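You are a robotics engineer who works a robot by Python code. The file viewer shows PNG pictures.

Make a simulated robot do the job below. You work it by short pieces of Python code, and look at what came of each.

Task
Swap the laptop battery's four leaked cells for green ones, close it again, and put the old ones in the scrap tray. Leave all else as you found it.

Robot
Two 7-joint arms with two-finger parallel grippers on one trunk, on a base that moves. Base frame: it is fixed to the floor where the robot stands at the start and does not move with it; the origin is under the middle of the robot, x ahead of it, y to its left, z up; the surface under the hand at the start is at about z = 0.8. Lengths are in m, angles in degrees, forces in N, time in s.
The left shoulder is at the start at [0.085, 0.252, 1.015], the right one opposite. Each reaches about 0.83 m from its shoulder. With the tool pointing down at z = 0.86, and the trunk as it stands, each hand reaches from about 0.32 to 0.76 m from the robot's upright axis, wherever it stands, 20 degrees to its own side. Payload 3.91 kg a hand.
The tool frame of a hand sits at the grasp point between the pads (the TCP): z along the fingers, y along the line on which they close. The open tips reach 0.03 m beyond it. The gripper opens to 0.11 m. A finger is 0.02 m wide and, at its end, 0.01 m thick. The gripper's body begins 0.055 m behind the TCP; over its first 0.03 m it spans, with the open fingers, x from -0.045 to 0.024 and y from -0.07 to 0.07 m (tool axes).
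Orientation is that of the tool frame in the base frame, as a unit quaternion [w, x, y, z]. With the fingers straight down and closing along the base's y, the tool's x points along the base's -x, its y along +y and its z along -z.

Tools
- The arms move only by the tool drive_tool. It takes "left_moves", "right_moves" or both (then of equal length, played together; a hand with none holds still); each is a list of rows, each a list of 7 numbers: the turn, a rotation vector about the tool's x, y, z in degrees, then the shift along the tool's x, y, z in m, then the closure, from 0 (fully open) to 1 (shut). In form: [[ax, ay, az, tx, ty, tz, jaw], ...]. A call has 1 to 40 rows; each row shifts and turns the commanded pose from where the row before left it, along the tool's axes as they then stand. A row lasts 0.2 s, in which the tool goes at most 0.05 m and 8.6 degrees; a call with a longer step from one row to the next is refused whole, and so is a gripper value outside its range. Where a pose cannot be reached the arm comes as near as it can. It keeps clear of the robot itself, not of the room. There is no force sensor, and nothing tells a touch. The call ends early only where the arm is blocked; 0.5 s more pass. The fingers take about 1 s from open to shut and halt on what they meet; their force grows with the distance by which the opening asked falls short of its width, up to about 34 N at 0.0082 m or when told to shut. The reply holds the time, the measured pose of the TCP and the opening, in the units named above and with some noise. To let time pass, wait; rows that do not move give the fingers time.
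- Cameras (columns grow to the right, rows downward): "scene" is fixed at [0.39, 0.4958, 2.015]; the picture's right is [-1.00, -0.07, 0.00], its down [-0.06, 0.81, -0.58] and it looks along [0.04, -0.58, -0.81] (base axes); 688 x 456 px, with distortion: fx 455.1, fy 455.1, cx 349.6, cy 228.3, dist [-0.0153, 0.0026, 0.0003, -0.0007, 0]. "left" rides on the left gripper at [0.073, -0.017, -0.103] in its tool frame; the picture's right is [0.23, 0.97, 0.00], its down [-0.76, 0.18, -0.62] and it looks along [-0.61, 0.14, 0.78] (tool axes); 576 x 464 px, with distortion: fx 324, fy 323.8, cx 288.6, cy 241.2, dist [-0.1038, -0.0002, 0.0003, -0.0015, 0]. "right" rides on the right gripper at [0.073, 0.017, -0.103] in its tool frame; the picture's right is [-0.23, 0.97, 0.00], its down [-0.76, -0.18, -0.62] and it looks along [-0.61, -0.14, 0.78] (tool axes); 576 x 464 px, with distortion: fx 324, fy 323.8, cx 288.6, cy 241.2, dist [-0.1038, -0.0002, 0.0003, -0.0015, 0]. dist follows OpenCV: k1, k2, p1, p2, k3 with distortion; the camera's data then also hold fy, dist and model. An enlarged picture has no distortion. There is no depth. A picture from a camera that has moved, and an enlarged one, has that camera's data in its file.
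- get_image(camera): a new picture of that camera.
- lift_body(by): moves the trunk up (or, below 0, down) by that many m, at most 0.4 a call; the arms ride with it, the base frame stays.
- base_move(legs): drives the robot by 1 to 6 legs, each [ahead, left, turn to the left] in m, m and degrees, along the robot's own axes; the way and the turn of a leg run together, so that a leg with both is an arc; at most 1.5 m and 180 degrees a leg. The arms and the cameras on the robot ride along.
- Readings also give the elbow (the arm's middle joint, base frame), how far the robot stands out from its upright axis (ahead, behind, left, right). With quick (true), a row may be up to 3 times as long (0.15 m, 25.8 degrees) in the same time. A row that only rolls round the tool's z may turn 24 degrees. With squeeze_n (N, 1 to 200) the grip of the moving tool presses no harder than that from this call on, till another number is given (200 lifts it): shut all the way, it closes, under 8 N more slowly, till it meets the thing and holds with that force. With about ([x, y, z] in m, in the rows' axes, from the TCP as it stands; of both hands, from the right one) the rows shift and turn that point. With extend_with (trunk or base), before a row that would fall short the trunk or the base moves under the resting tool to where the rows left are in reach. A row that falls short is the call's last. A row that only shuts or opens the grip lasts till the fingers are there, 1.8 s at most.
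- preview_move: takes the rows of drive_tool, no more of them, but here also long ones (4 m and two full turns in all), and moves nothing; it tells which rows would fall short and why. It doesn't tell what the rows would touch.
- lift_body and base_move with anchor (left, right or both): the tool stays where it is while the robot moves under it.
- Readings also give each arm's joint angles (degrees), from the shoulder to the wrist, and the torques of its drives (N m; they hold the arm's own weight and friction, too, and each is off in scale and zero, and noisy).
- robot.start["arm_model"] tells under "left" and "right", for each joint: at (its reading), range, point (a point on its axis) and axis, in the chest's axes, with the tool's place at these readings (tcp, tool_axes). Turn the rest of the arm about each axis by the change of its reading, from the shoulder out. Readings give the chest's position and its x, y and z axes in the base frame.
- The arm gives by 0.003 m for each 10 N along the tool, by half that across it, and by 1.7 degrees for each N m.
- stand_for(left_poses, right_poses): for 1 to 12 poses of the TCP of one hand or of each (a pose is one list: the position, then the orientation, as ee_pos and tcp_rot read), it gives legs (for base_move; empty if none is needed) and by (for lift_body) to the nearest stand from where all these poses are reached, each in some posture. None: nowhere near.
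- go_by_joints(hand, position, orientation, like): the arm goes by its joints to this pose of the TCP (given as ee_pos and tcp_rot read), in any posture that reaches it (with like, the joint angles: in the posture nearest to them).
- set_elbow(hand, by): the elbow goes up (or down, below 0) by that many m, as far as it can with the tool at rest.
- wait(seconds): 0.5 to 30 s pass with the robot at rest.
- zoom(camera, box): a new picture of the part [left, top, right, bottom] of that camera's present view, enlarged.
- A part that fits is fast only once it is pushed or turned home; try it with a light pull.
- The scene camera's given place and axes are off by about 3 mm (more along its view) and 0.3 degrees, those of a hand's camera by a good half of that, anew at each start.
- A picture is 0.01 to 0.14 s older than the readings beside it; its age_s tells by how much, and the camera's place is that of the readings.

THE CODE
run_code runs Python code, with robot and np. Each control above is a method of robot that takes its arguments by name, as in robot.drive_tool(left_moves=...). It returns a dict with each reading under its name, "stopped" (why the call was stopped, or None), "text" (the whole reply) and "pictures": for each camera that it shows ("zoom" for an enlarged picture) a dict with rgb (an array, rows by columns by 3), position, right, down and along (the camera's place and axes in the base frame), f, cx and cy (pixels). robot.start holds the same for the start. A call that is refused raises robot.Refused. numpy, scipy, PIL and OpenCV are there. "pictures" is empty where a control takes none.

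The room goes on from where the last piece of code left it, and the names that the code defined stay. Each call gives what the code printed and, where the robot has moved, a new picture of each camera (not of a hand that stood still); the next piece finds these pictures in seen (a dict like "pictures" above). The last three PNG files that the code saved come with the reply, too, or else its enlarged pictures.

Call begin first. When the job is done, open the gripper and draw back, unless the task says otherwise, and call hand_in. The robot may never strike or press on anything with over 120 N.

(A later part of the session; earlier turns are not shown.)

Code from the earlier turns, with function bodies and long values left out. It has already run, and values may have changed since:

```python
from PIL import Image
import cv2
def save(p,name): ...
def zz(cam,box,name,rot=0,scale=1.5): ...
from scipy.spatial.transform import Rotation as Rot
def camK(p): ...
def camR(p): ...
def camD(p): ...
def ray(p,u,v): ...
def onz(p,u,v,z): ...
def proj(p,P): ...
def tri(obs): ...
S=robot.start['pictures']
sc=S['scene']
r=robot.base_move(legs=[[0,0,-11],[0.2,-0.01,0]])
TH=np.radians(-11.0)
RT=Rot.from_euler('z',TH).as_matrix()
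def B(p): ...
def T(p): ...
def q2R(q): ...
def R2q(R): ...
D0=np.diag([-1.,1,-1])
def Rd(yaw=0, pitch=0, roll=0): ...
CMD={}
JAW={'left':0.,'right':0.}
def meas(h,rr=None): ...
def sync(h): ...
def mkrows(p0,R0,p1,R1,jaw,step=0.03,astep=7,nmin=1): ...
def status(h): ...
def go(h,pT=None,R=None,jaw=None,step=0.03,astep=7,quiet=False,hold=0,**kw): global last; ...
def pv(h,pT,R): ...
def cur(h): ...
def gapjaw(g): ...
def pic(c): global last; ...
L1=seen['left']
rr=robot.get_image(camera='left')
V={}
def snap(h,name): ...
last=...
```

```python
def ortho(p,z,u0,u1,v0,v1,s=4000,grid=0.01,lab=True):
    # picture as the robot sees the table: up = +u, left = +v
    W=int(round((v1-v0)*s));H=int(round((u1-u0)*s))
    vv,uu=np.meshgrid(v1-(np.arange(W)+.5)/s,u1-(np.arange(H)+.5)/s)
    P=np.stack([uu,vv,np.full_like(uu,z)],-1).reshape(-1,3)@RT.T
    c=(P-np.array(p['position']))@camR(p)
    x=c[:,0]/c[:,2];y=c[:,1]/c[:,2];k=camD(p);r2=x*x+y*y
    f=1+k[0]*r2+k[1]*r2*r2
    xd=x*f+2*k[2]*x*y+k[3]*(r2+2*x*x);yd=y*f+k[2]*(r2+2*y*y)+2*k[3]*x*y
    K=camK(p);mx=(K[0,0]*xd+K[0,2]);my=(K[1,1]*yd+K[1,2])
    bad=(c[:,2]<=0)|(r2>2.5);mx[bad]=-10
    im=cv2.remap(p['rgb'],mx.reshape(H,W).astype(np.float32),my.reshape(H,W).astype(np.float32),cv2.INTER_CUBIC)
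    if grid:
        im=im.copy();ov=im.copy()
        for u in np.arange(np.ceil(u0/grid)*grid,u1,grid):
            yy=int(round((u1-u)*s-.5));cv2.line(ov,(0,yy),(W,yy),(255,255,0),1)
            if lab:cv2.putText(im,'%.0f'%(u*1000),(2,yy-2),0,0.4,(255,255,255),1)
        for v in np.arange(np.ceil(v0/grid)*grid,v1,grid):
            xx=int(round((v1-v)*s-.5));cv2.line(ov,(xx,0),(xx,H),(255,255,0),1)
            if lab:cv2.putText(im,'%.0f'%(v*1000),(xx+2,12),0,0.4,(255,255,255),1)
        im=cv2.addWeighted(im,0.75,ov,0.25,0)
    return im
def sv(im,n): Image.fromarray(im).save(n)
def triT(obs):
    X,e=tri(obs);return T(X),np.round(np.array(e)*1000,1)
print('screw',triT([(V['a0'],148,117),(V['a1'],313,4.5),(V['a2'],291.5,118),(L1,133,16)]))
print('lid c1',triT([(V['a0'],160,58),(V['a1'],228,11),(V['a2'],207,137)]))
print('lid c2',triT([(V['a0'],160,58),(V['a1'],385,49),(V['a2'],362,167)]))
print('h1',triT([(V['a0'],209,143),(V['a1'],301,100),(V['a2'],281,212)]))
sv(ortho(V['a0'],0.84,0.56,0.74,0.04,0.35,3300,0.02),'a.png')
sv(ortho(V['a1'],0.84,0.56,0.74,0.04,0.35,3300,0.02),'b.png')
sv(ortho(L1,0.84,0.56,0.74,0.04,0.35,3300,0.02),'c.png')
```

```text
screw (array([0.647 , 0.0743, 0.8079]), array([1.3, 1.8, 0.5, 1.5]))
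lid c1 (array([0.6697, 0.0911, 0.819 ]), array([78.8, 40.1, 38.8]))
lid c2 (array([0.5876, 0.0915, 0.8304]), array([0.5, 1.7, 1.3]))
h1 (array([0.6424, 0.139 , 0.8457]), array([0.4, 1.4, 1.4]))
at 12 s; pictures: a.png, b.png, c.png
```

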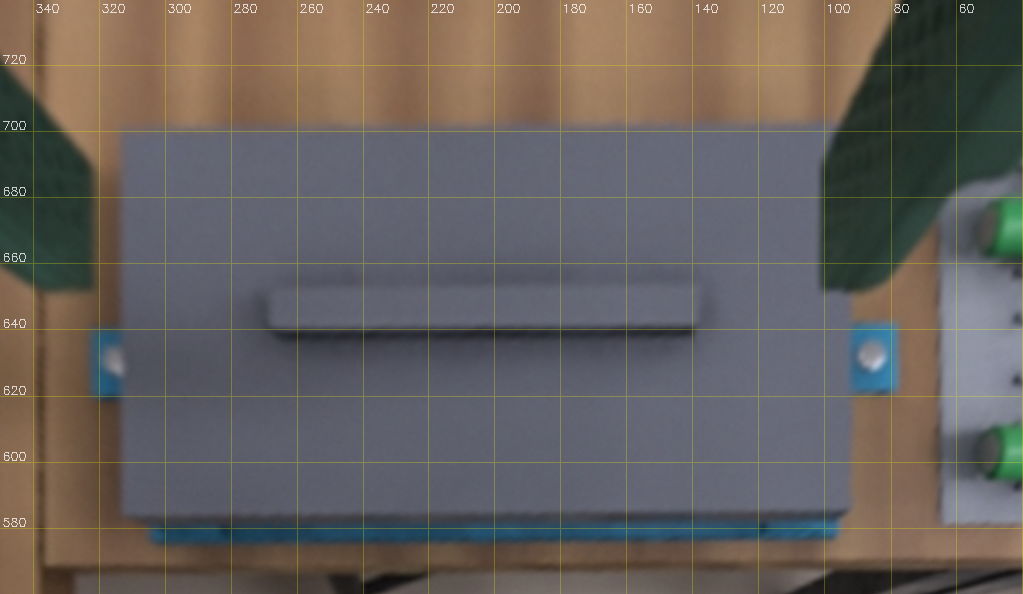

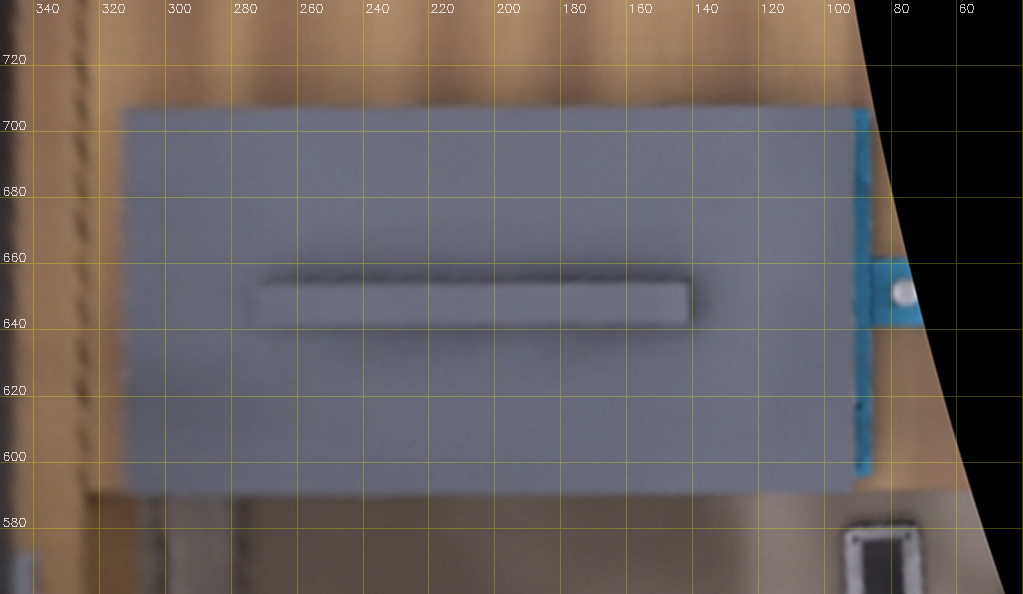

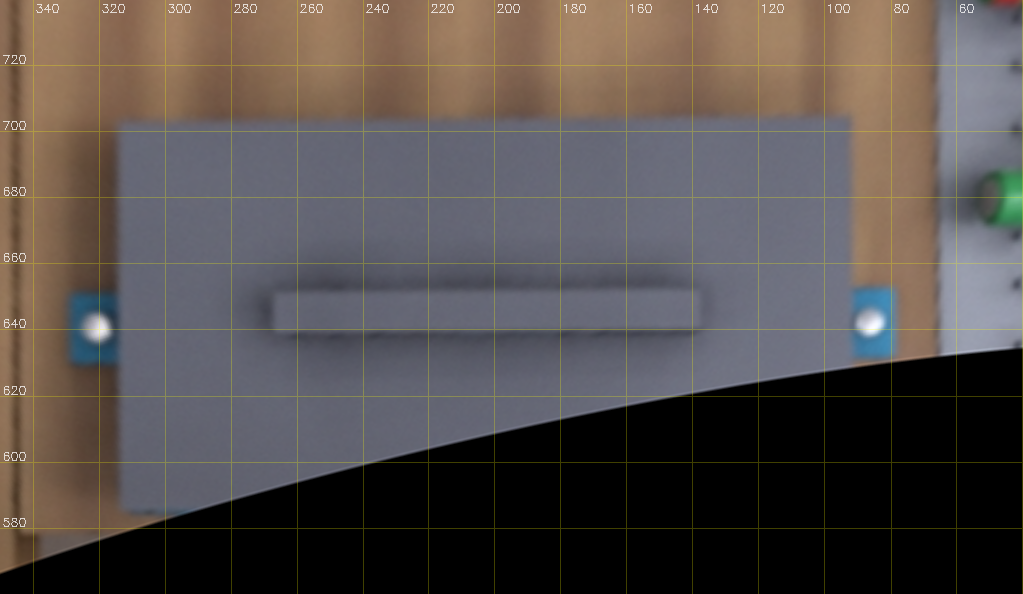

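```python
def zoomat(c,PT,half=48,pref=None):
    p=pref or pic(c); u,v=proj(p,B(PT))[0]
    Hh,Ww=p['rgb'].shape[:2]
    hx=half;hy=half*Hh/Ww
    u=min(max(u,hx),Ww-hx);v=min(max(v,hy),Hh-hy)
    z=robot.zoom(camera=c,box=[int(u-hx),int(v-hy),int(u+hx),int(v+hy)])['pictures']['zoom']
    z=dict(z)
    if c!='scene': z['tcp']=meas(c)
    return z
def settle():
    global last
    last=robot.wait(seconds=0.5)
CAL=[]
S1=np.array([0.647,0.0743,0.807])
poses=[([0.65,0.07,0.96],Rd(90)),([0.65,0.06,0.91],Rd(90)),([0.69,0.09,0.92],Rd(90)),([0.60,0.08,0.92],Rd(90)),([0.65,0.01,0.94],Rd(90,-20)),([0.66,0.04,0.92],Rd(135)),([0.63,0.06,0.92],Rd(45)),([0.63,0.075,0.92],Rd(0)),([0.66,0.11,0.93],Rd(0)),([0.65,0.04,0.93],Rd(0)),([0.65,0.075,0.94],Rd(0,20)),([0.63,0.09,0.93],Rd(-30))]
tiles=[]
for pT,R in poses:
    go('left',pT,R,quiet=True); settle(); status('left')
    z=zoomat('left',S1); CAL.append(z); 
    im=z['rgb'].copy(); uv=proj(z,B(S1))[0]; cv2.drawMarker(im,(int(uv[0]),int(uv[1])),(255,0,0),0,30,2)
    tiles.append(cv2.resize(im,(288,232)))
sv(np.vstack([np.hstack(tiles[i:i+4]) for i in (0,4,8)]),'a.png')
print({k:v for k,v in z.items() if k!='rgb'},z['rgb'].shape)
```

```text
left t=12.8 T [0.6522 0.0699 0.9606] err mm [ 2.2 -0.1  0.6] rot err [-0.03  0.32 -0.03] gap 0.11 stopped None
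left t=14.1 T [0.651  0.0603 0.9095] err mm [ 1.   0.3 -0.5] rot err [-0.03  0.32 -0.03] gap 0.11 stopped None
left t=15.6 T [0.6917 0.0873 0.9203] err mm [ 1.7 -2.7  0.3] rot err [ 0.06  0.25 -0.12] gap 0.11 stopped None
left t=17.2 T [0.6022 0.082  0.9207] err mm [2.2 2.  0.7] rot err [-0.02  0.16 -0.03] gap 0.11 stopped None
left t=18.8 T [0.6512 0.0103 0.9383] err mm [ 1.2  0.3 -1.7] rot err [ 0.03  0.21 -0.01] gap 0.11 stopped None
left t=21.4 T [0.6619 0.0392 0.9202] err mm [ 1.9 -0.8  0.2] rot err [0.07 0.22 0.05] gap 0.11 stopped None
left t=24.9 T [0.6308 0.0605 0.9217] err mm [0.8 0.5 1.7] rot err [-0.11  0.2   0.08] gap 0.11 stopped None
left t=27.3 T [0.6329 0.0746 0.9217] err mm [ 2.9 -0.4  1.7] rot err [-0.02  0.23 -0.02] gap 0.11 stopped None
left t=28.6 T [0.6607 0.1091 0.9296] err mm [ 0.7 -0.9 -0.4] rot err [-0.01  0.11 -0.02] gap 0.11 stopped None
left t=30.1 T [0.6515 0.0393 0.9317] err mm [ 1.5 -0.7  1.7] rot err [-0.01  0.11  0.09] gap 0.11 stopped None
left t=31.6 T [0.6511 0.0741 0.9418] err mm [ 1.1 -0.9  1.8] rot err [ 0.13  0.15 -0.1 ] gap 0.11 stopped None
left t=33.7 T [0.6301 0.09   0.9308] err mm [ 0.1 -0.   0.8] rot err [-0.13 -0.09  0.14] gap 0.11 stopped None
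{'position': array([0.5706, 0.003 , 1.0332]), 'right': array([ 0.465 ,  0.8852, -0.0026]), 'down': array([ 0.6927, -0.362 ,  0.6237]), 'along': array([ 0.5513, -0.2919, -0.7816]), 'f': 1874.8, 'cx': 374.1, 'cy': 770.0, 'age_s': 0.092, 'tcp': (array([ 0.6357, -0.0319,  0.9308]), array([[-0.7563,  0.6542,  0.0012],
       [ 0.6542,  0.7563, -0.0026],
       [-0.0026, -0.0012, -1.    ]]))} (461, 576, 3)
at 34 s; pictures: scene, left, a.png
```

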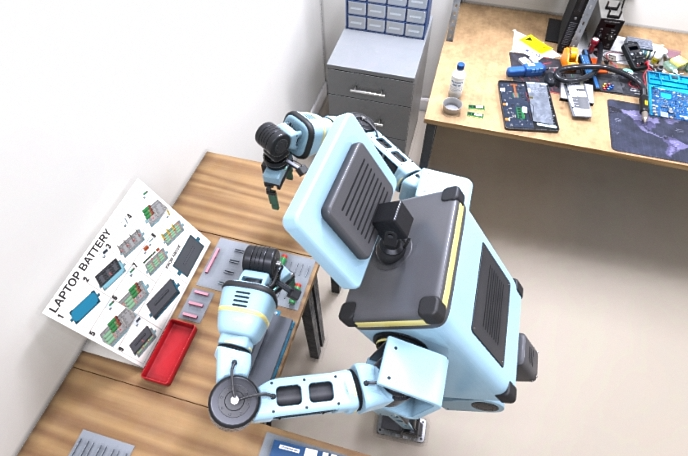

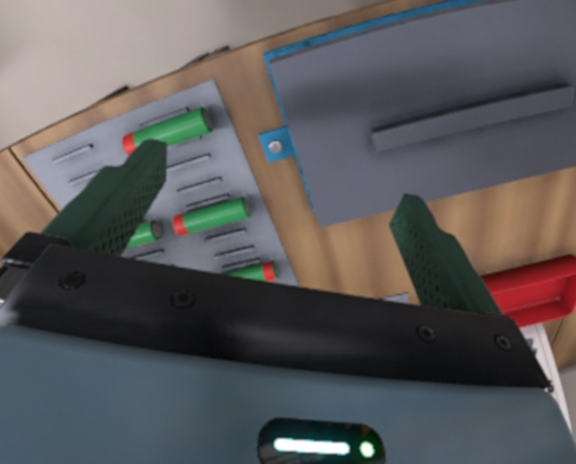

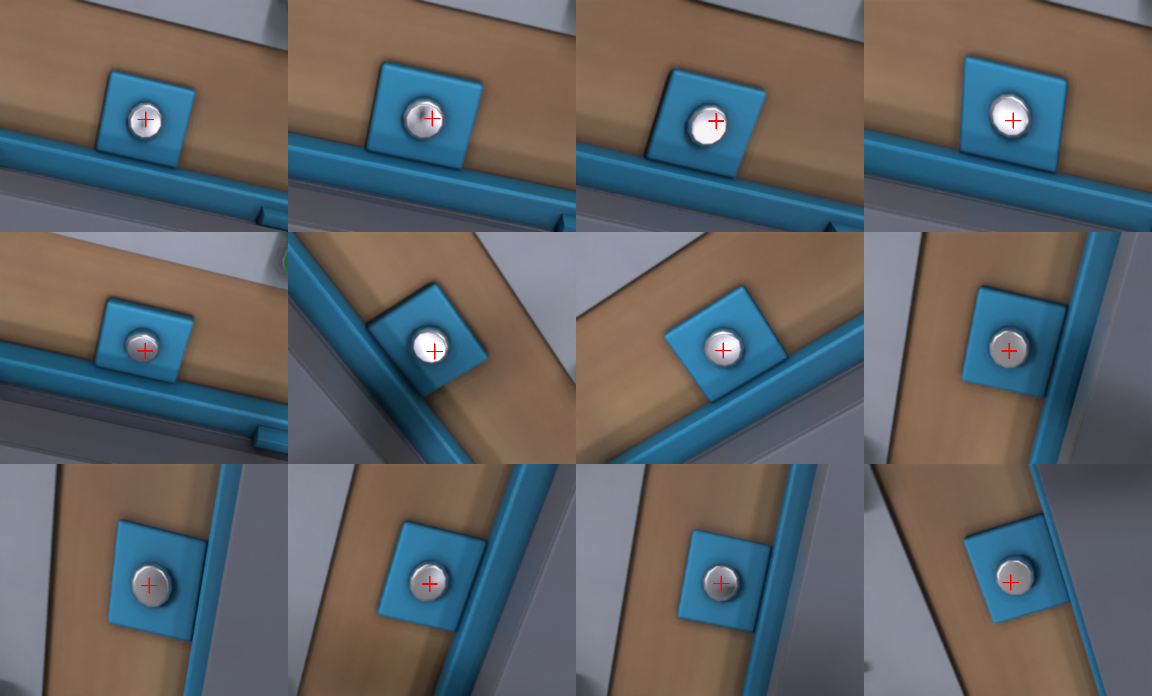

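```python
from scipy.optimize import least_squares
from scipy import ndimage as ndi
def screw(z,PT):
    im=cv2.GaussianBlur(z['rgb'],(0,0),1.2).astype(float); uv=proj(z,B(PT))[0]
    ratio=im[...,0]/(im[...,2]+1)
    m=(ratio>0.62)
    m=ndi.binary_opening(m,iterations=3)
    lab,n=ndi.label(m); l=lab[int(uv[1]),int(uv[0])]
    mm=ndi.binary_fill_holes(lab==l); y,x=ndi.center_of_mass(mm); return x,y,mm.sum()
OB=[screw(z,S1) for z in CAL]; print(np.array(OB))
def corr(p,x):
    q=dict(p); Rc=camR(p); R2=Rc@Rot.from_rotvec(x[3:6]).as_matrix()
    q['position']=np.array(p['position'])+Rc@x[:3]; q['right'],q['down'],q['along']=R2.T; return q
def res(x,prior=True):
    out=[]
    for z,o in zip(CAL,OB):
        q=corr(z,x); P=B(x[6:9]); d=np.linalg.norm(P-q['position'])
        out+=list((proj(q,P)[0]-o[:2])/z['f']*d*1000)
    if prior: out+=list(x[:3]/0.002*0.6)+list(x[3:6]/np.radians(0.2)*0.6)
    return np.array(out)
s=least_squares(res,np.r_[np.zeros(6),S1],x_scale=0.001)
print(s.x[:3]*1000,np.degrees(s.x[3:6]),s.x[6:]); print(res(s.x,False).reshape(-1,2))
for z,o in zip(CAL,OB): print(T(onz(corr(z,s.x),o[0],o[1],s.x[8]))*1000-s.x[6:]*1000)
```

```text
[[ 290.8596  239.5225 3738.    ]
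 [ 272.6683  236.3642 4748.    ]
 [ 265.5806  249.109  4688.    ]
 [ 291.8131  229.0476 5226.    ]
 [ 284.8978  229.5218 2955.    ]
 [ 285.021   226.7227 3959.    ]
 [ 294.4053  230.8876 4189.    ]
 [ 289.1287  231.9363 4585.    ]
 [ 300.8284  241.3988 4960.    ]
 [ 280.0857  234.8341 4364.    ]
 [ 289.0513  235.7889 3937.    ]
 [ 300.0862  224.6329 4119.    ]]
[ 0.7974  0.3352 -0.4453] [-0.0038  0.0211 -0.2136] [0.6473 0.0751 0.8049]
[[-0.9189 -0.3727]
 [ 0.7052 -0.4698]
 [ 0.2761 -1.033 ]
 [ 0.3671  1.1727]
 [-0.1463 -0.0542]
 [-0.2721  0.3121]
 [-0.4188  0.2731]
 [ 0.3195 -0.0987]
 [ 0.2843 -0.3194]
 [ 0.2366  0.1202]
 [ 0.197   0.1678]
 [-0.5935  0.3484]]
[-0.9007  0.1183  0.    ]
[0.5554 0.6261 0.    ]
[-0.0973  0.9421  0.    ]
[ 0.4025 -0.9344  0.    ]
[-0.1363  0.0362  0.    ]
[ 0.1219 -0.3988  0.    ]
[-0.4886 -0.0013  0.    ]
[ 0.1568 -0.2795  0.    ]
[ 0.317  -0.1998  0.    ]
[-0.0601 -0.24    0.    ]
[-0.1304 -0.2043  0.    ]
[-0.1446  0.6437  0.    ]
at 34 s; pictures: none, as the robot has not moved
```

```python
XC={'left':s.x[:6].copy(),'right':np.zeros(6),'scene':np.zeros(6)}
_pic=pic
def pic(c):
    p=corr(robot.get_image(camera=c)['pictures'][c],XC[c])
    if c!='scene': p['tcp']=meas(c)
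    return p
def zbox(c,box):
    z=corr(robot.zoom(camera=c,box=[int(b) for b in box])['pictures']['zoom'],XC[c])
    if c!='scene': z['tcp']=meas(c)
    return z
def zoomat(c,PT,half=48,pref=None):
    p=pref or pic(c); u,v=proj(p,B(PT))[0]
    Hh,Ww=p['rgb'].shape[:2]
    hx=half;hy=half*Hh/Ww
    u=min(max(u,hx),Ww-hx);v=min(max(v,hy),Hh-hy)
    return zbox(c,[u-hx,v-hy,u+hx,v+hy])
def fine(h,pT,R,tol=0.0004,n=3,quiet=False,**kw):
    global last
    go(h,pT,R,quiet=True,**kw)
    for i in range(n):
        settle(); p,Rm=meas(h)
        if np.linalg.norm(T(p)-np.array(pT))<tol and np.degrees(Rot.from_matrix(Rm.T@R).magnitude())<0.2: break
        sync(h); go(h,pT,R,quiet=True)
    settle()
    if not quiet: status(h)
go('left',[0.63,0.10,0.93],Rd(30),quiet=True)
fine('left',[0.646,0.13,0.91],Rd(90),jaw=gapjaw(0.04))
V['h1']=zoomat('left',[0.646,0.13,0.835],130); save(V['h1'],'a.png')
fine('left',[0.646,0.203,0.91],Rd(90))
V['h2']=zbox('left',[150,0,440,240]); save(V['h2'],'b.png')
p=pic('left'); tp,tR=p['tcp']
for y in (-0.02,0.02):
    for x in (-0.01,0.01): print(x,y,proj(V['h2'],tp+tR@np.array([x,y,0.03])))
```

```text
left t=41.6 T [0.6464 0.1301 0.9112] err mm [0.4 0.1 1.2] rot err [-0.06 -0.25 -0.03] gap 0.0407 stopped None
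left t=46.2 T [0.6464 0.2035 0.9098] err mm [ 0.4  0.5 -0.2] rot err [ 0.02 -0.16 -0.03] gap 0.0407 stopped None
-0.01 -0.02 [[191.4638 385.8177]]
0.01 -0.02 [[202.4939 320.2578]]
-0.01 0.02 [[328.7401 413.7809]]
0.01 0.02 [[350.4924 352.9704]]
at 46 s; pictures: scene, left, a.png, b.png
```

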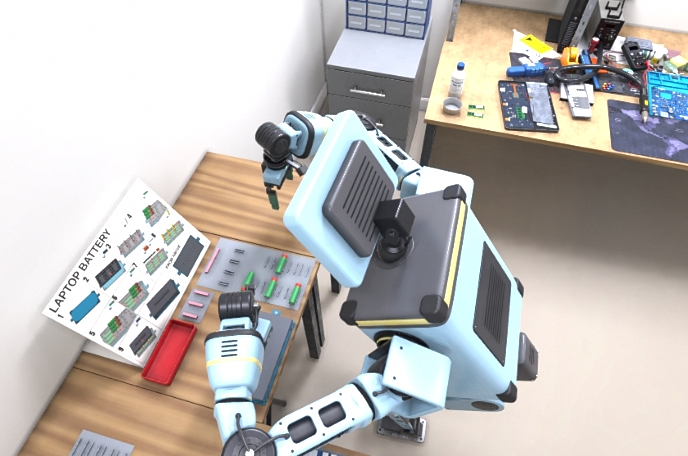

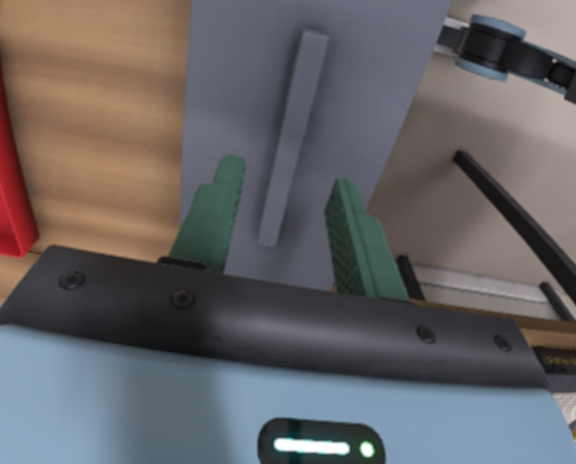

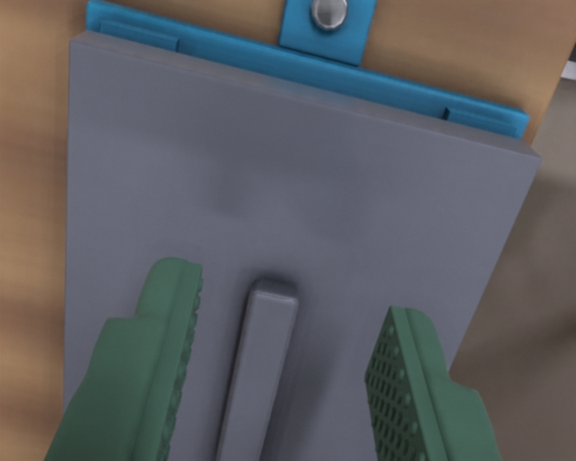

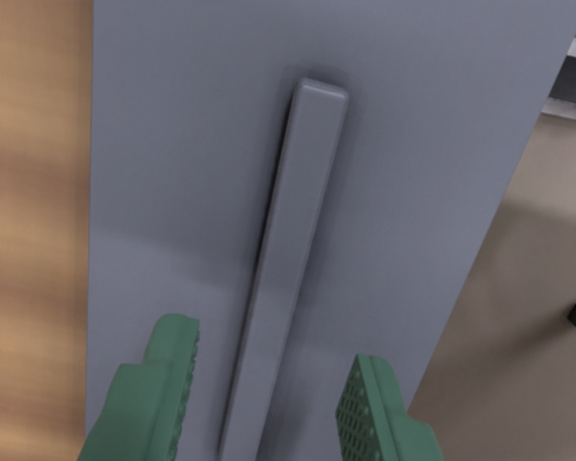

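```python
print('handle',triT([(V['h1'],273,294),(V['h2'],324,90)]))
a0=corr(V['a0'],XC['left']);a1=corr(V['a1'],XC['left']);a2=corr(V['a2'],XC['left'])
print('lidc',triT([(V['h1'],541,158),(a0,160,58),(a1,385,49),(a2,362,167)]))
for z in (0.828,0.83,0.832):
    print(z,T(onz(V['h1'],69,43,z)),T(onz(V['h1'],541,158,z)),T(onz(V['h2'],94,10,z)),T(onz(V['h2'],570,50,z)))
print('handle far',T(onz(seen['left'],267,246,0.842)))
sv(ortho(V['h1'],0.83,0.57,0.72,0.06,0.2,6000,0.01),'a.png')
```

```text
handle (array([0.6473, 0.141 , 0.8451]), array([0.1, 0.1]))
lidc (array([0.5872, 0.0916, 0.8319]), array([1.4, 0.7, 2.3, 0.9]))
0.828 [0.7091 0.0954 0.828 ] [0.5845 0.0934 0.828 ] [0.709  0.1392 0.828 ] [0.5839 0.1182 0.828 ]
0.83 [0.7086 0.095  0.83  ] [0.5853 0.093  0.83  ] [0.7085 0.1391 0.83  ] [0.5847 0.1183 0.83  ]
0.832 [0.7081 0.0946 0.832 ] [0.5861 0.0926 0.832 ] [0.708 0.139 0.832] [0.5856 0.1184 0.832 ]
handle far [0.6457 0.2715 0.842 ]
at 46 s; pictures: a.png
```

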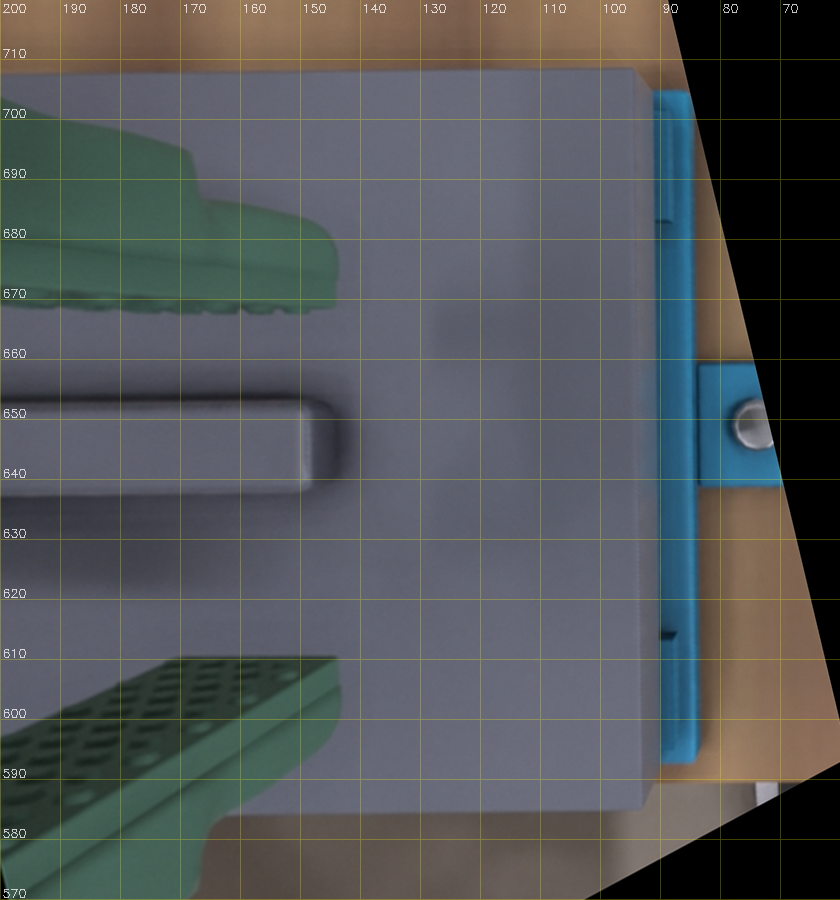

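```python
sv(ortho(S['left'],0.8,0.4,1.05,-0.1,0.85,1100,0.05),'a.png')
sv(ortho(sc,0.8,0.5,1.15,-0.55,0.7,900,0.05),'b.png')
pv('left',[0.75,0.48,0.87],Rd(90))
pv('left',[0.89,0.24,0.87],Rd(90))
pv('left',[0.66,-0.1,0.84],Rd(90))
```

```text
every row is in reach
every row is in reach
every row is in reach
at 46 s; pictures: scene, a.png, b.png
```

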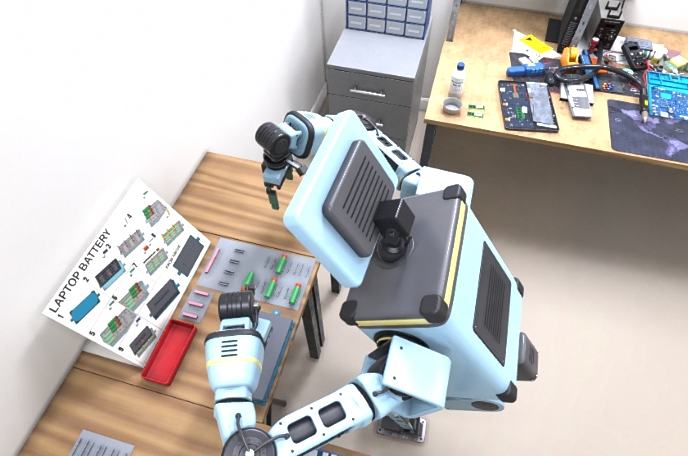

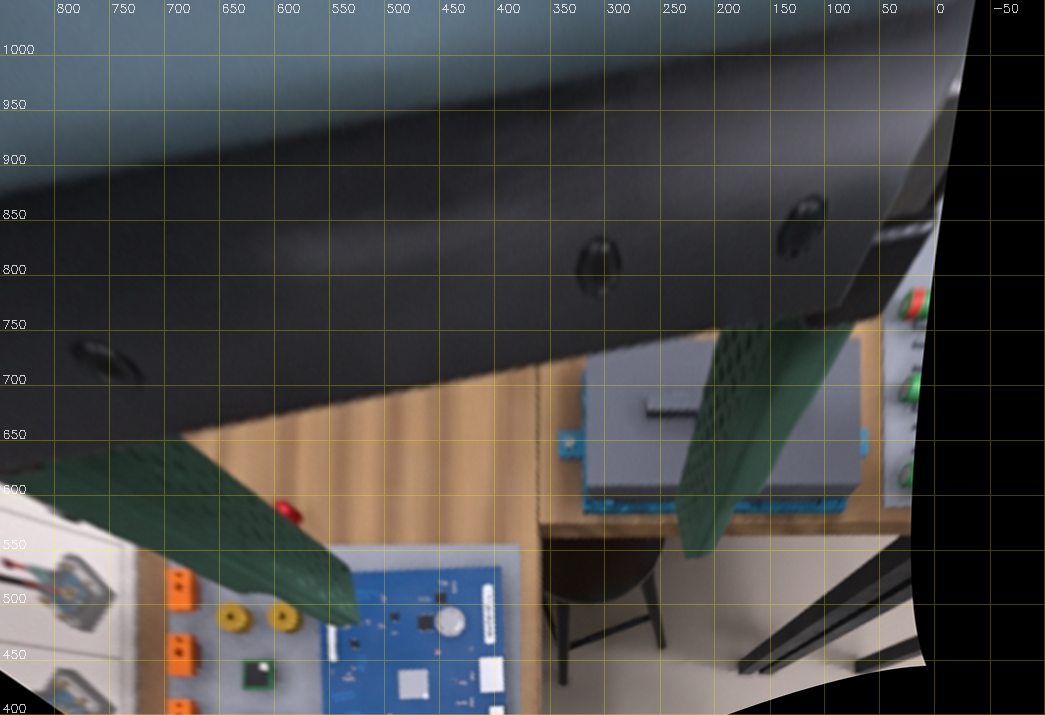

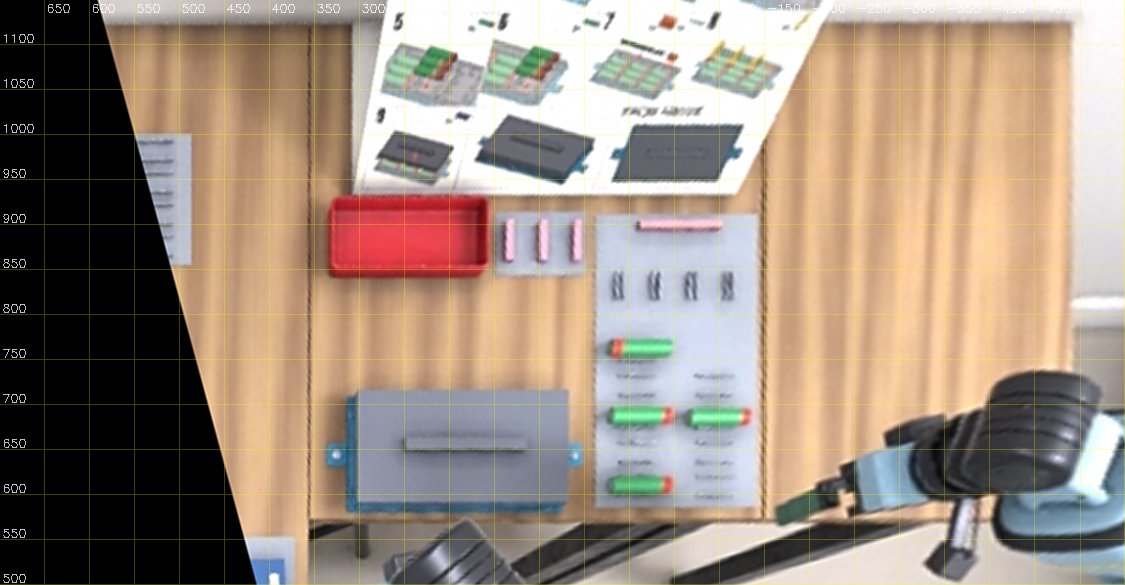

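```python
YAW=90.45
LID=np.array([0.6462,0.204,0.866])
fine('left',LID+[0,0,0.02],Rd(YAW),jaw=gapjaw(0.03))
go('left',LID,step=0.01); settle(); status('left'); print(last['left_joint torques'])
go('left',jaw=1.0,squeeze_n=30); settle(); status('left'); print(last['left_joint torques'])
LIDPOSE=meas('left'); V['lidgrip']=pic('left'); V['lidgripz']=zbox('left',[120,0,460,270])
go('left',LID+[0,0,0.006],step=0.002); settle(); status('left'); print(last['left_joint torques'])
save(zbox('scene',[200,290,320,420]),'b.png')
sv(ortho(L1,0.8,0.55,1.0,0.1,0.8,1100,0.05),'a.png')
```

```text
left t=50.5 T [0.6455 0.2042 0.8856] err mm [-0.7  0.2 -0.4] rot err [ 0.03 -0.32  0.16] gap 0.0304 stopped None
left t=51.3 T [0.6457 0.2037 0.8651] err mm [-0.5 -0.3 -0.9] rot err [ 0.02 -0.16  0.16] gap 0.0304 stopped None
left t=51.8 T [0.6456 0.2037 0.8651] err mm [-0.6 -0.3 -0.9] rot err [ 0.03 -0.32  0.16] gap 0.0303 stopped None
[20.66, -0.2, 9.46, -0.54, -0.03, -0.13, 0.06]
left t=52.8 T [0.6461 0.2039 0.8651] err mm [-0.1 -0.1 -0.9] rot err [ 0.  0. -0.] gap 0.013 stopped None
left t=53.3 T [0.6461 0.2039 0.8651] err mm [-0.1 -0.1 -0.9] rot err [ 0.  0. -0.] gap 0.013 stopped None
[21.84, -0.88, 9.8, -0.54, -0.08, 0.04, 0.04]
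left t=54.6 T [0.6454 0.2049 0.8703] err mm [-0.8  0.9 -1.7] rot err [-0.07 -0.09  0.09] gap 0.013 stopped None
left t=55.1 T [0.6452 0.2048 0.8703] err mm [-1.   0.8 -1.7] rot err [0.   0.   0.09] gap 0.013 stopped None
[21.76, -1.2, 10.21, -0.92, -0.1, 0.08, 0.03]
at 55 s; pictures: scene, left, b.png, a.png
```

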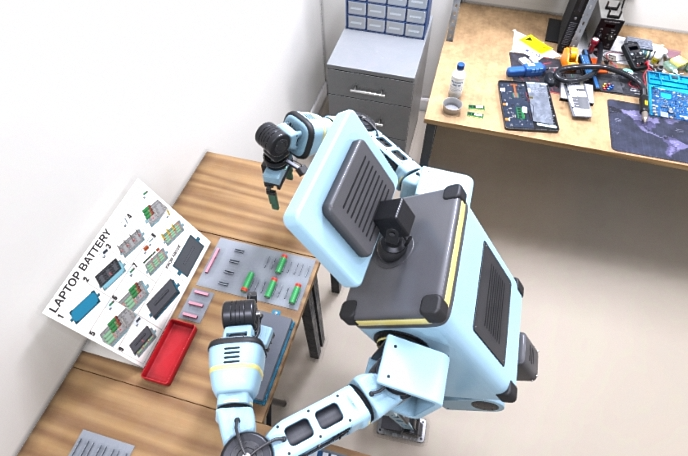

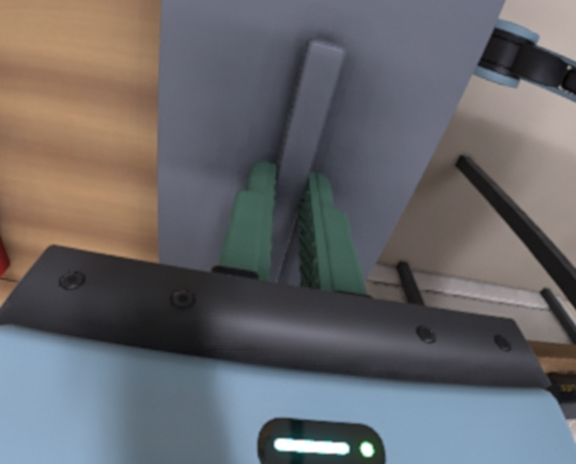

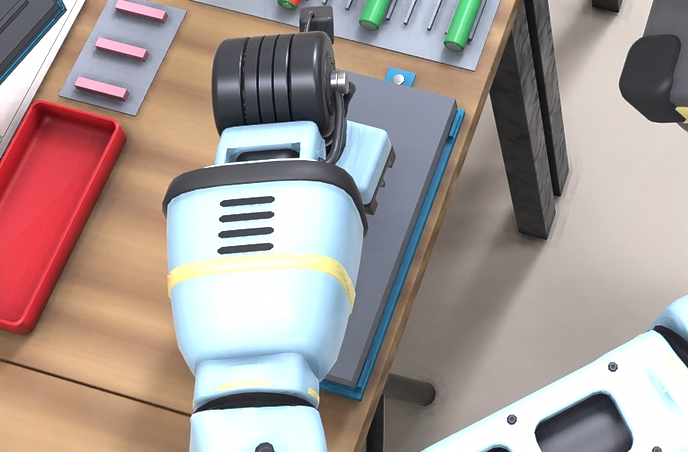

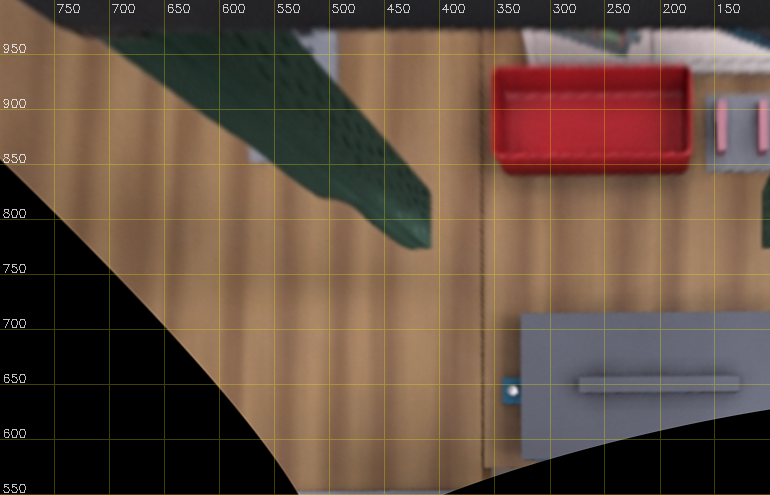

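```python
go('left',LID+[0,0,0.025],step=0.004); settle(); print(last['left_joint torques'])
save(zbox('scene',[220,300,320,420]),'a.png')
go('left',LID+[0,0,0.06],step=0.01); settle(); print(last['left_joint torques'])
save(zbox('scene',[220,300,320,420]),'b.png')
V['lidup']=zbox('left',[120,0,460,270])
sv(np.hstack([V['lidgripz']['rgb'],V['lidup']['rgb']]),'c.png')
```

```text
left t=56.6 T [0.6459 0.2043 0.889 ] err mm [-0.3  0.3 -2. ] rot err [0.   0.   0.09] gap 0.013 stopped None
[21.94, -1.2, 10.37, -1.2, -0.1, -0.02, 0.06]
left t=58.2 T [0.6473 0.2047 0.925 ] err mm [ 1.1  0.7 -1. ] rot err [0.   0.   0.09] gap 0.013 stopped None
[21.37, -0.33, 10.59, -1.94, -0.12, 0.05, -0.02]
at 59 s; pictures: scene, left, a.png, b.png, c.png
```

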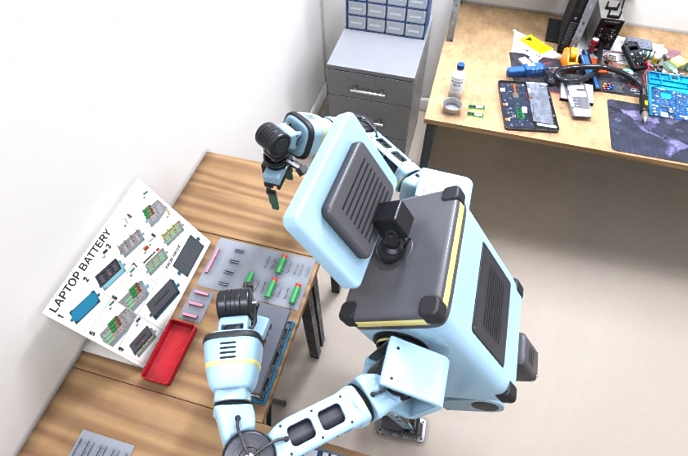

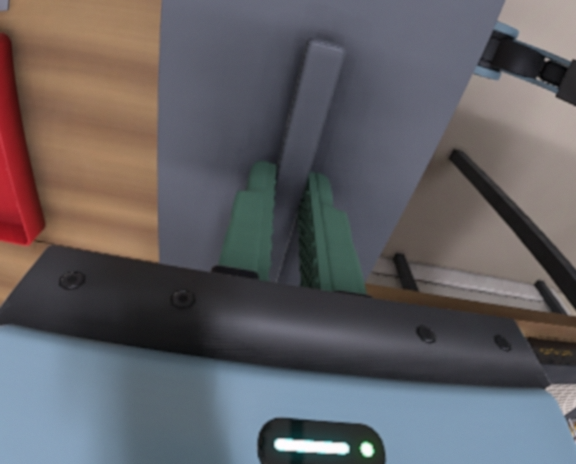

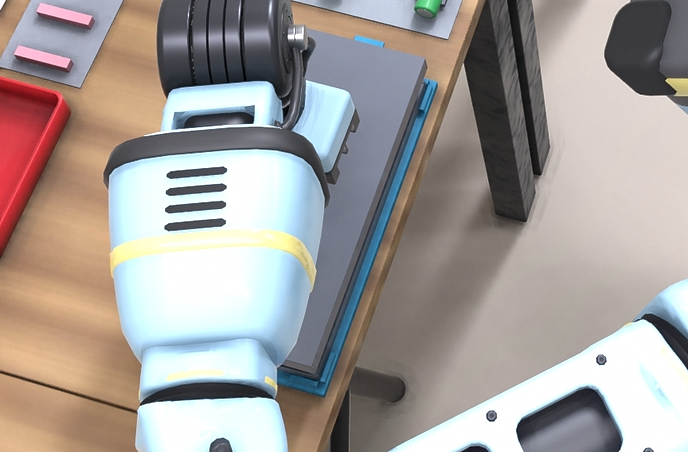

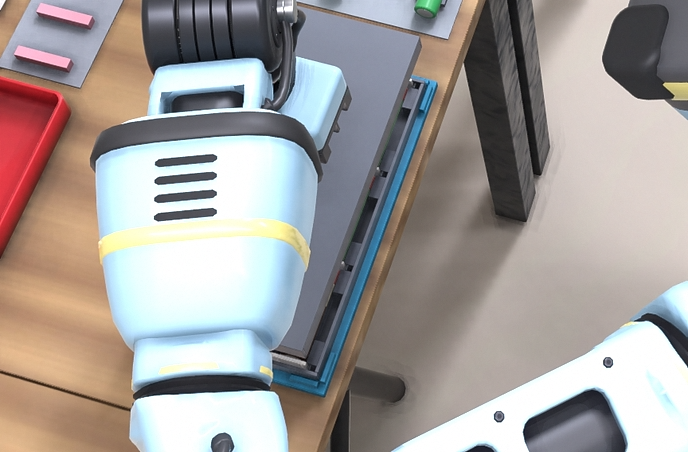

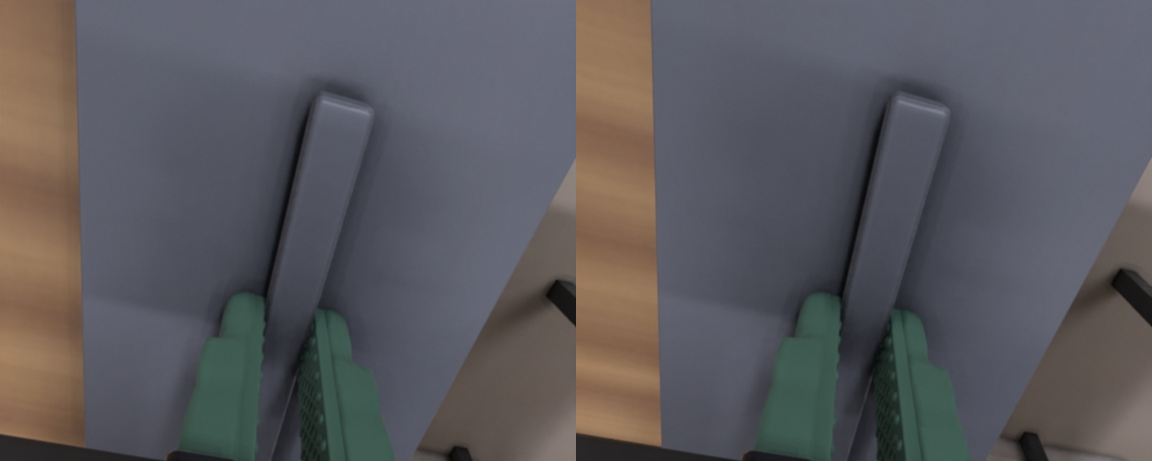

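```python
go('left',[0.71,0.49,0.925],step=0.02)
go('left',[0.71,0.49,0.868],step=0.01); settle()
for z in np.arange(0.864,0.842,-0.002):
    go('left',[0.71,0.49,z],quiet=True); settle(); p=T(meas('left')[0]); print('%.4f'%z,p,round((p[2]-z)*1000,1),last['left_joint torques'])
    if p[2]-z>0.0015: break
save(zbox('scene',[120,330,320,456]),'a.png')
```

```text
left t=62.2 T [0.7092 0.4921 0.9234] err mm [-0.8  2.1 -1.6] rot err [-0.07 -0.09 -0.  ] gap 0.013 stopped None
left t=63.7 T [0.7103 0.4915 0.865 ] err mm [ 0.3  1.5 -3. ] rot err [ 0.  0. -0.] gap 0.013 stopped None
0.8640 [0.7087 0.4905 0.8606] -3.4 [20.38, -2.11, 11.36, 0.0, -0.12, 0.05, 0.01]
0.8620 [0.71   0.4907 0.8588] -3.2 [20.16, -1.66, 11.32, -0.61, -0.09, 0.1, 0.02]
0.8600 [0.7101 0.4906 0.8568] -3.2 [19.98, -1.61, 11.52, -0.1, -0.09, -0.02, 0.02]
0.8580 [0.7095 0.4897 0.8552] -2.8 [19.58, -2.4, 11.92, 0.13, -0.11, 0.02, 0.1]
0.8560 [0.7116 0.4892 0.8549] -1.1 [19.28, -1.25, 11.77, -0.29, -0.14, 0.01, -0.04]
0.8540 [0.7098 0.4893 0.8518] -2.2 [19.5, -1.61, 11.69, -0.6, -0.1, 0.01, 0.05]
0.8520 [0.7097 0.4895 0.8487] -3.3 [20.77, -1.24, 11.53, -0.31, -0.03, 0.01, -0.02]
0.8500 [0.7102 0.4899 0.8488] -1.2 [19.64, -1.95, 11.06, 0.13, -0.05, 0.06, 0.01]
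0.8480 [0.7082 0.4905 0.8479] -0.1 [18.11, -1.43, 10.3, -0.09, -0.03, -0.21, -0.03]
0.8460 [0.7082 0.4905 0.8479] 1.9 [15.47, -1.65, 7.66, 0.56, 0.21, -0.16, 0.01]
at 74 s; pictures: scene, left, a.png
```

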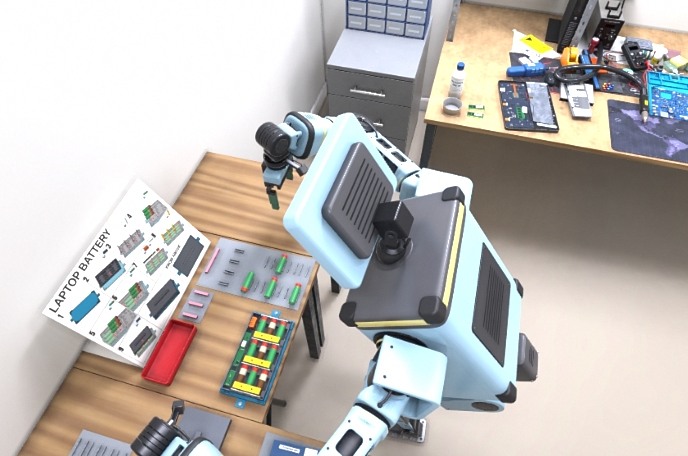

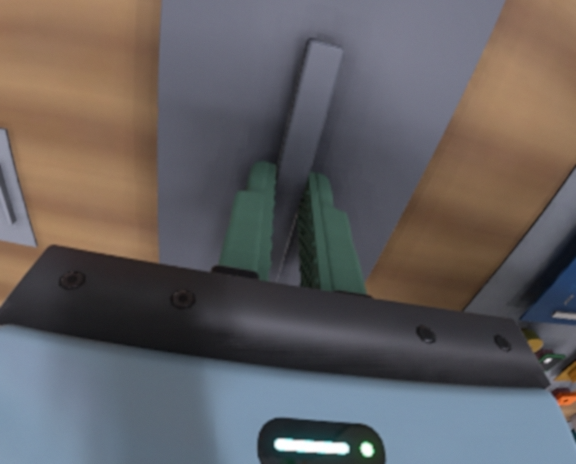

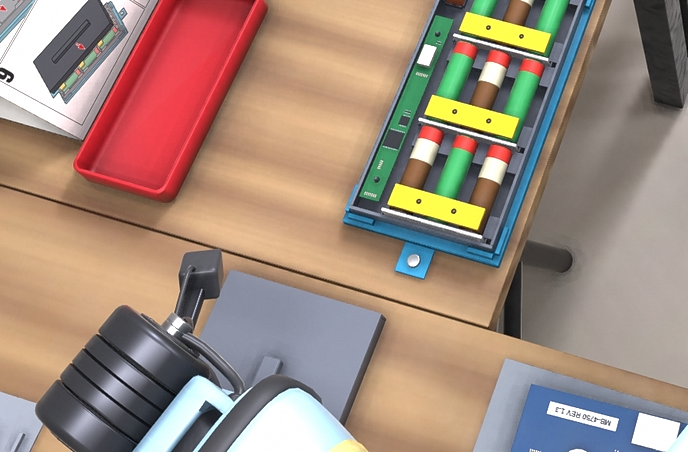

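```python
go('left',[0.71,0.49,0.8485]); settle(); LIDREST=meas('left'); V['lidrest']=zbox('left',[120,0,460,270]); print(last['left_joint torques'])
go('left',jaw=gapjaw(0.035)); settle()
V['lidrest_open']=zbox('left',[120,0,460,270])
go('left',[0.71,0.49,0.93],step=0.02)
save(zbox('scene',[210,300,310,410]),'a.png')
fine('left',[0.646,0.20,0.97],Rd(YAW),jaw=0.0,n=1)
V['o1']=zbox('left',[130,0,450,258]); save(V['o1'],'b.png')
```

```text
left t=74.8 T [0.7082 0.4905 0.8479] err mm [-1.8  0.5 -0.6] rot err [0.   0.   0.09] gap 0.013 stopped None
[19.18, -1.51, 10.65, -0.07, 0.11, 0.12, 0.02]
left t=75.9 T [0.7081 0.4905 0.8479] err mm [-1.9  0.5 -0.6] rot err [ 0.  0. -0.] gap 0.0351 stopped None
left t=77.9 T [0.7099 0.491  0.9253] err mm [-0.1  1.  -4.7] rot err [-0.07 -0.09 -0.  ] gap 0.0351 stopped None
left t=81.9 T [0.6456 0.1996 0.9707] err mm [-0.4 -0.4  0.7] rot err [-0.15 -0.18 -0.  ] gap 0.1099 stopped None
at 82 s; pictures: scene, left, a.png, b.png
```

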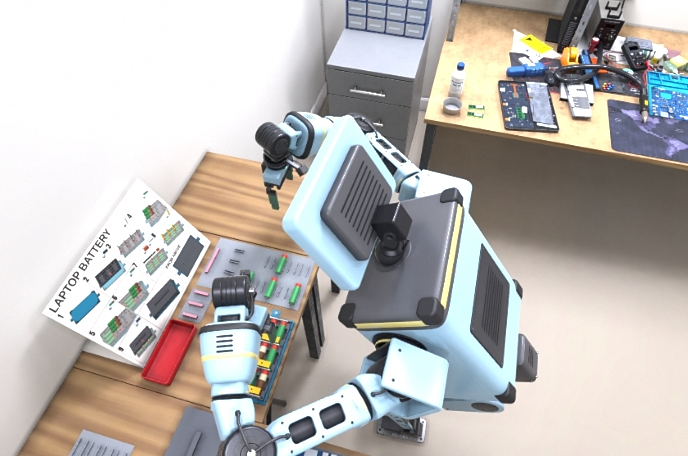

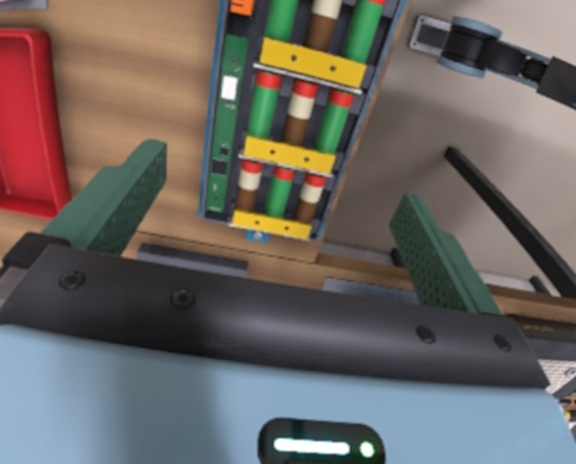

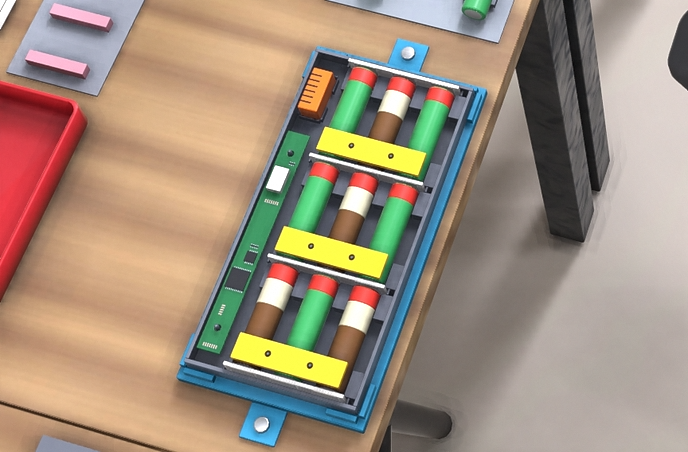

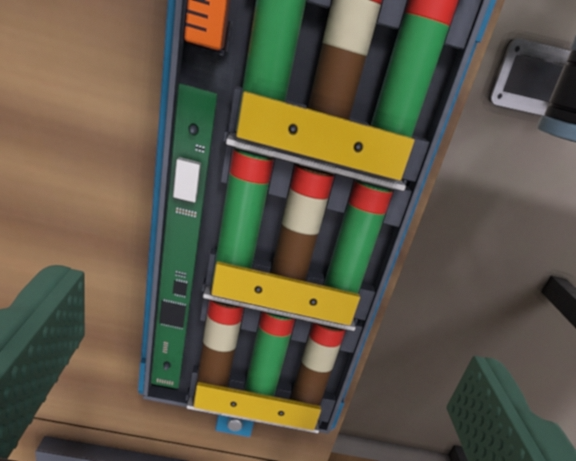

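```python
fine('left',[0.646,0.13,0.93],Rd(YAW),n=1)
V['o2']=zoomat('left',[0.635,0.15,0.825],130); save(V['o2'],'a.png'); V['o2f']=pic('left')
fine('left',[0.60,0.20,0.92],Rd(YAW-90),n=1)
V['o3']=zoomat('left',[0.635,0.22,0.825],130); save(V['o3'],'b.png'); V['o3f']=pic('left')
V['o3b']=zoomat('left',[0.635,0.16,0.825],130)
V['o3c']=zoomat('left',[0.635,0.29,0.825],130);save(V['o3c'],'c.png')
```

```text
left t=84.8 T [0.6461 0.1292 0.9291] err mm [ 0.1 -0.8 -0.9] rot err [ 0.09 -0.07 -0.  ] gap 0.1099 stopped None
left t=89.3 T [0.5995 0.2002 0.9193] err mm [-0.5  0.2 -0.7] rot err [-0.11 -0.01 -0.23] gap 0.1099 stopped None
at 89 s; pictures: scene, left, a.png, b.png, c.png
```

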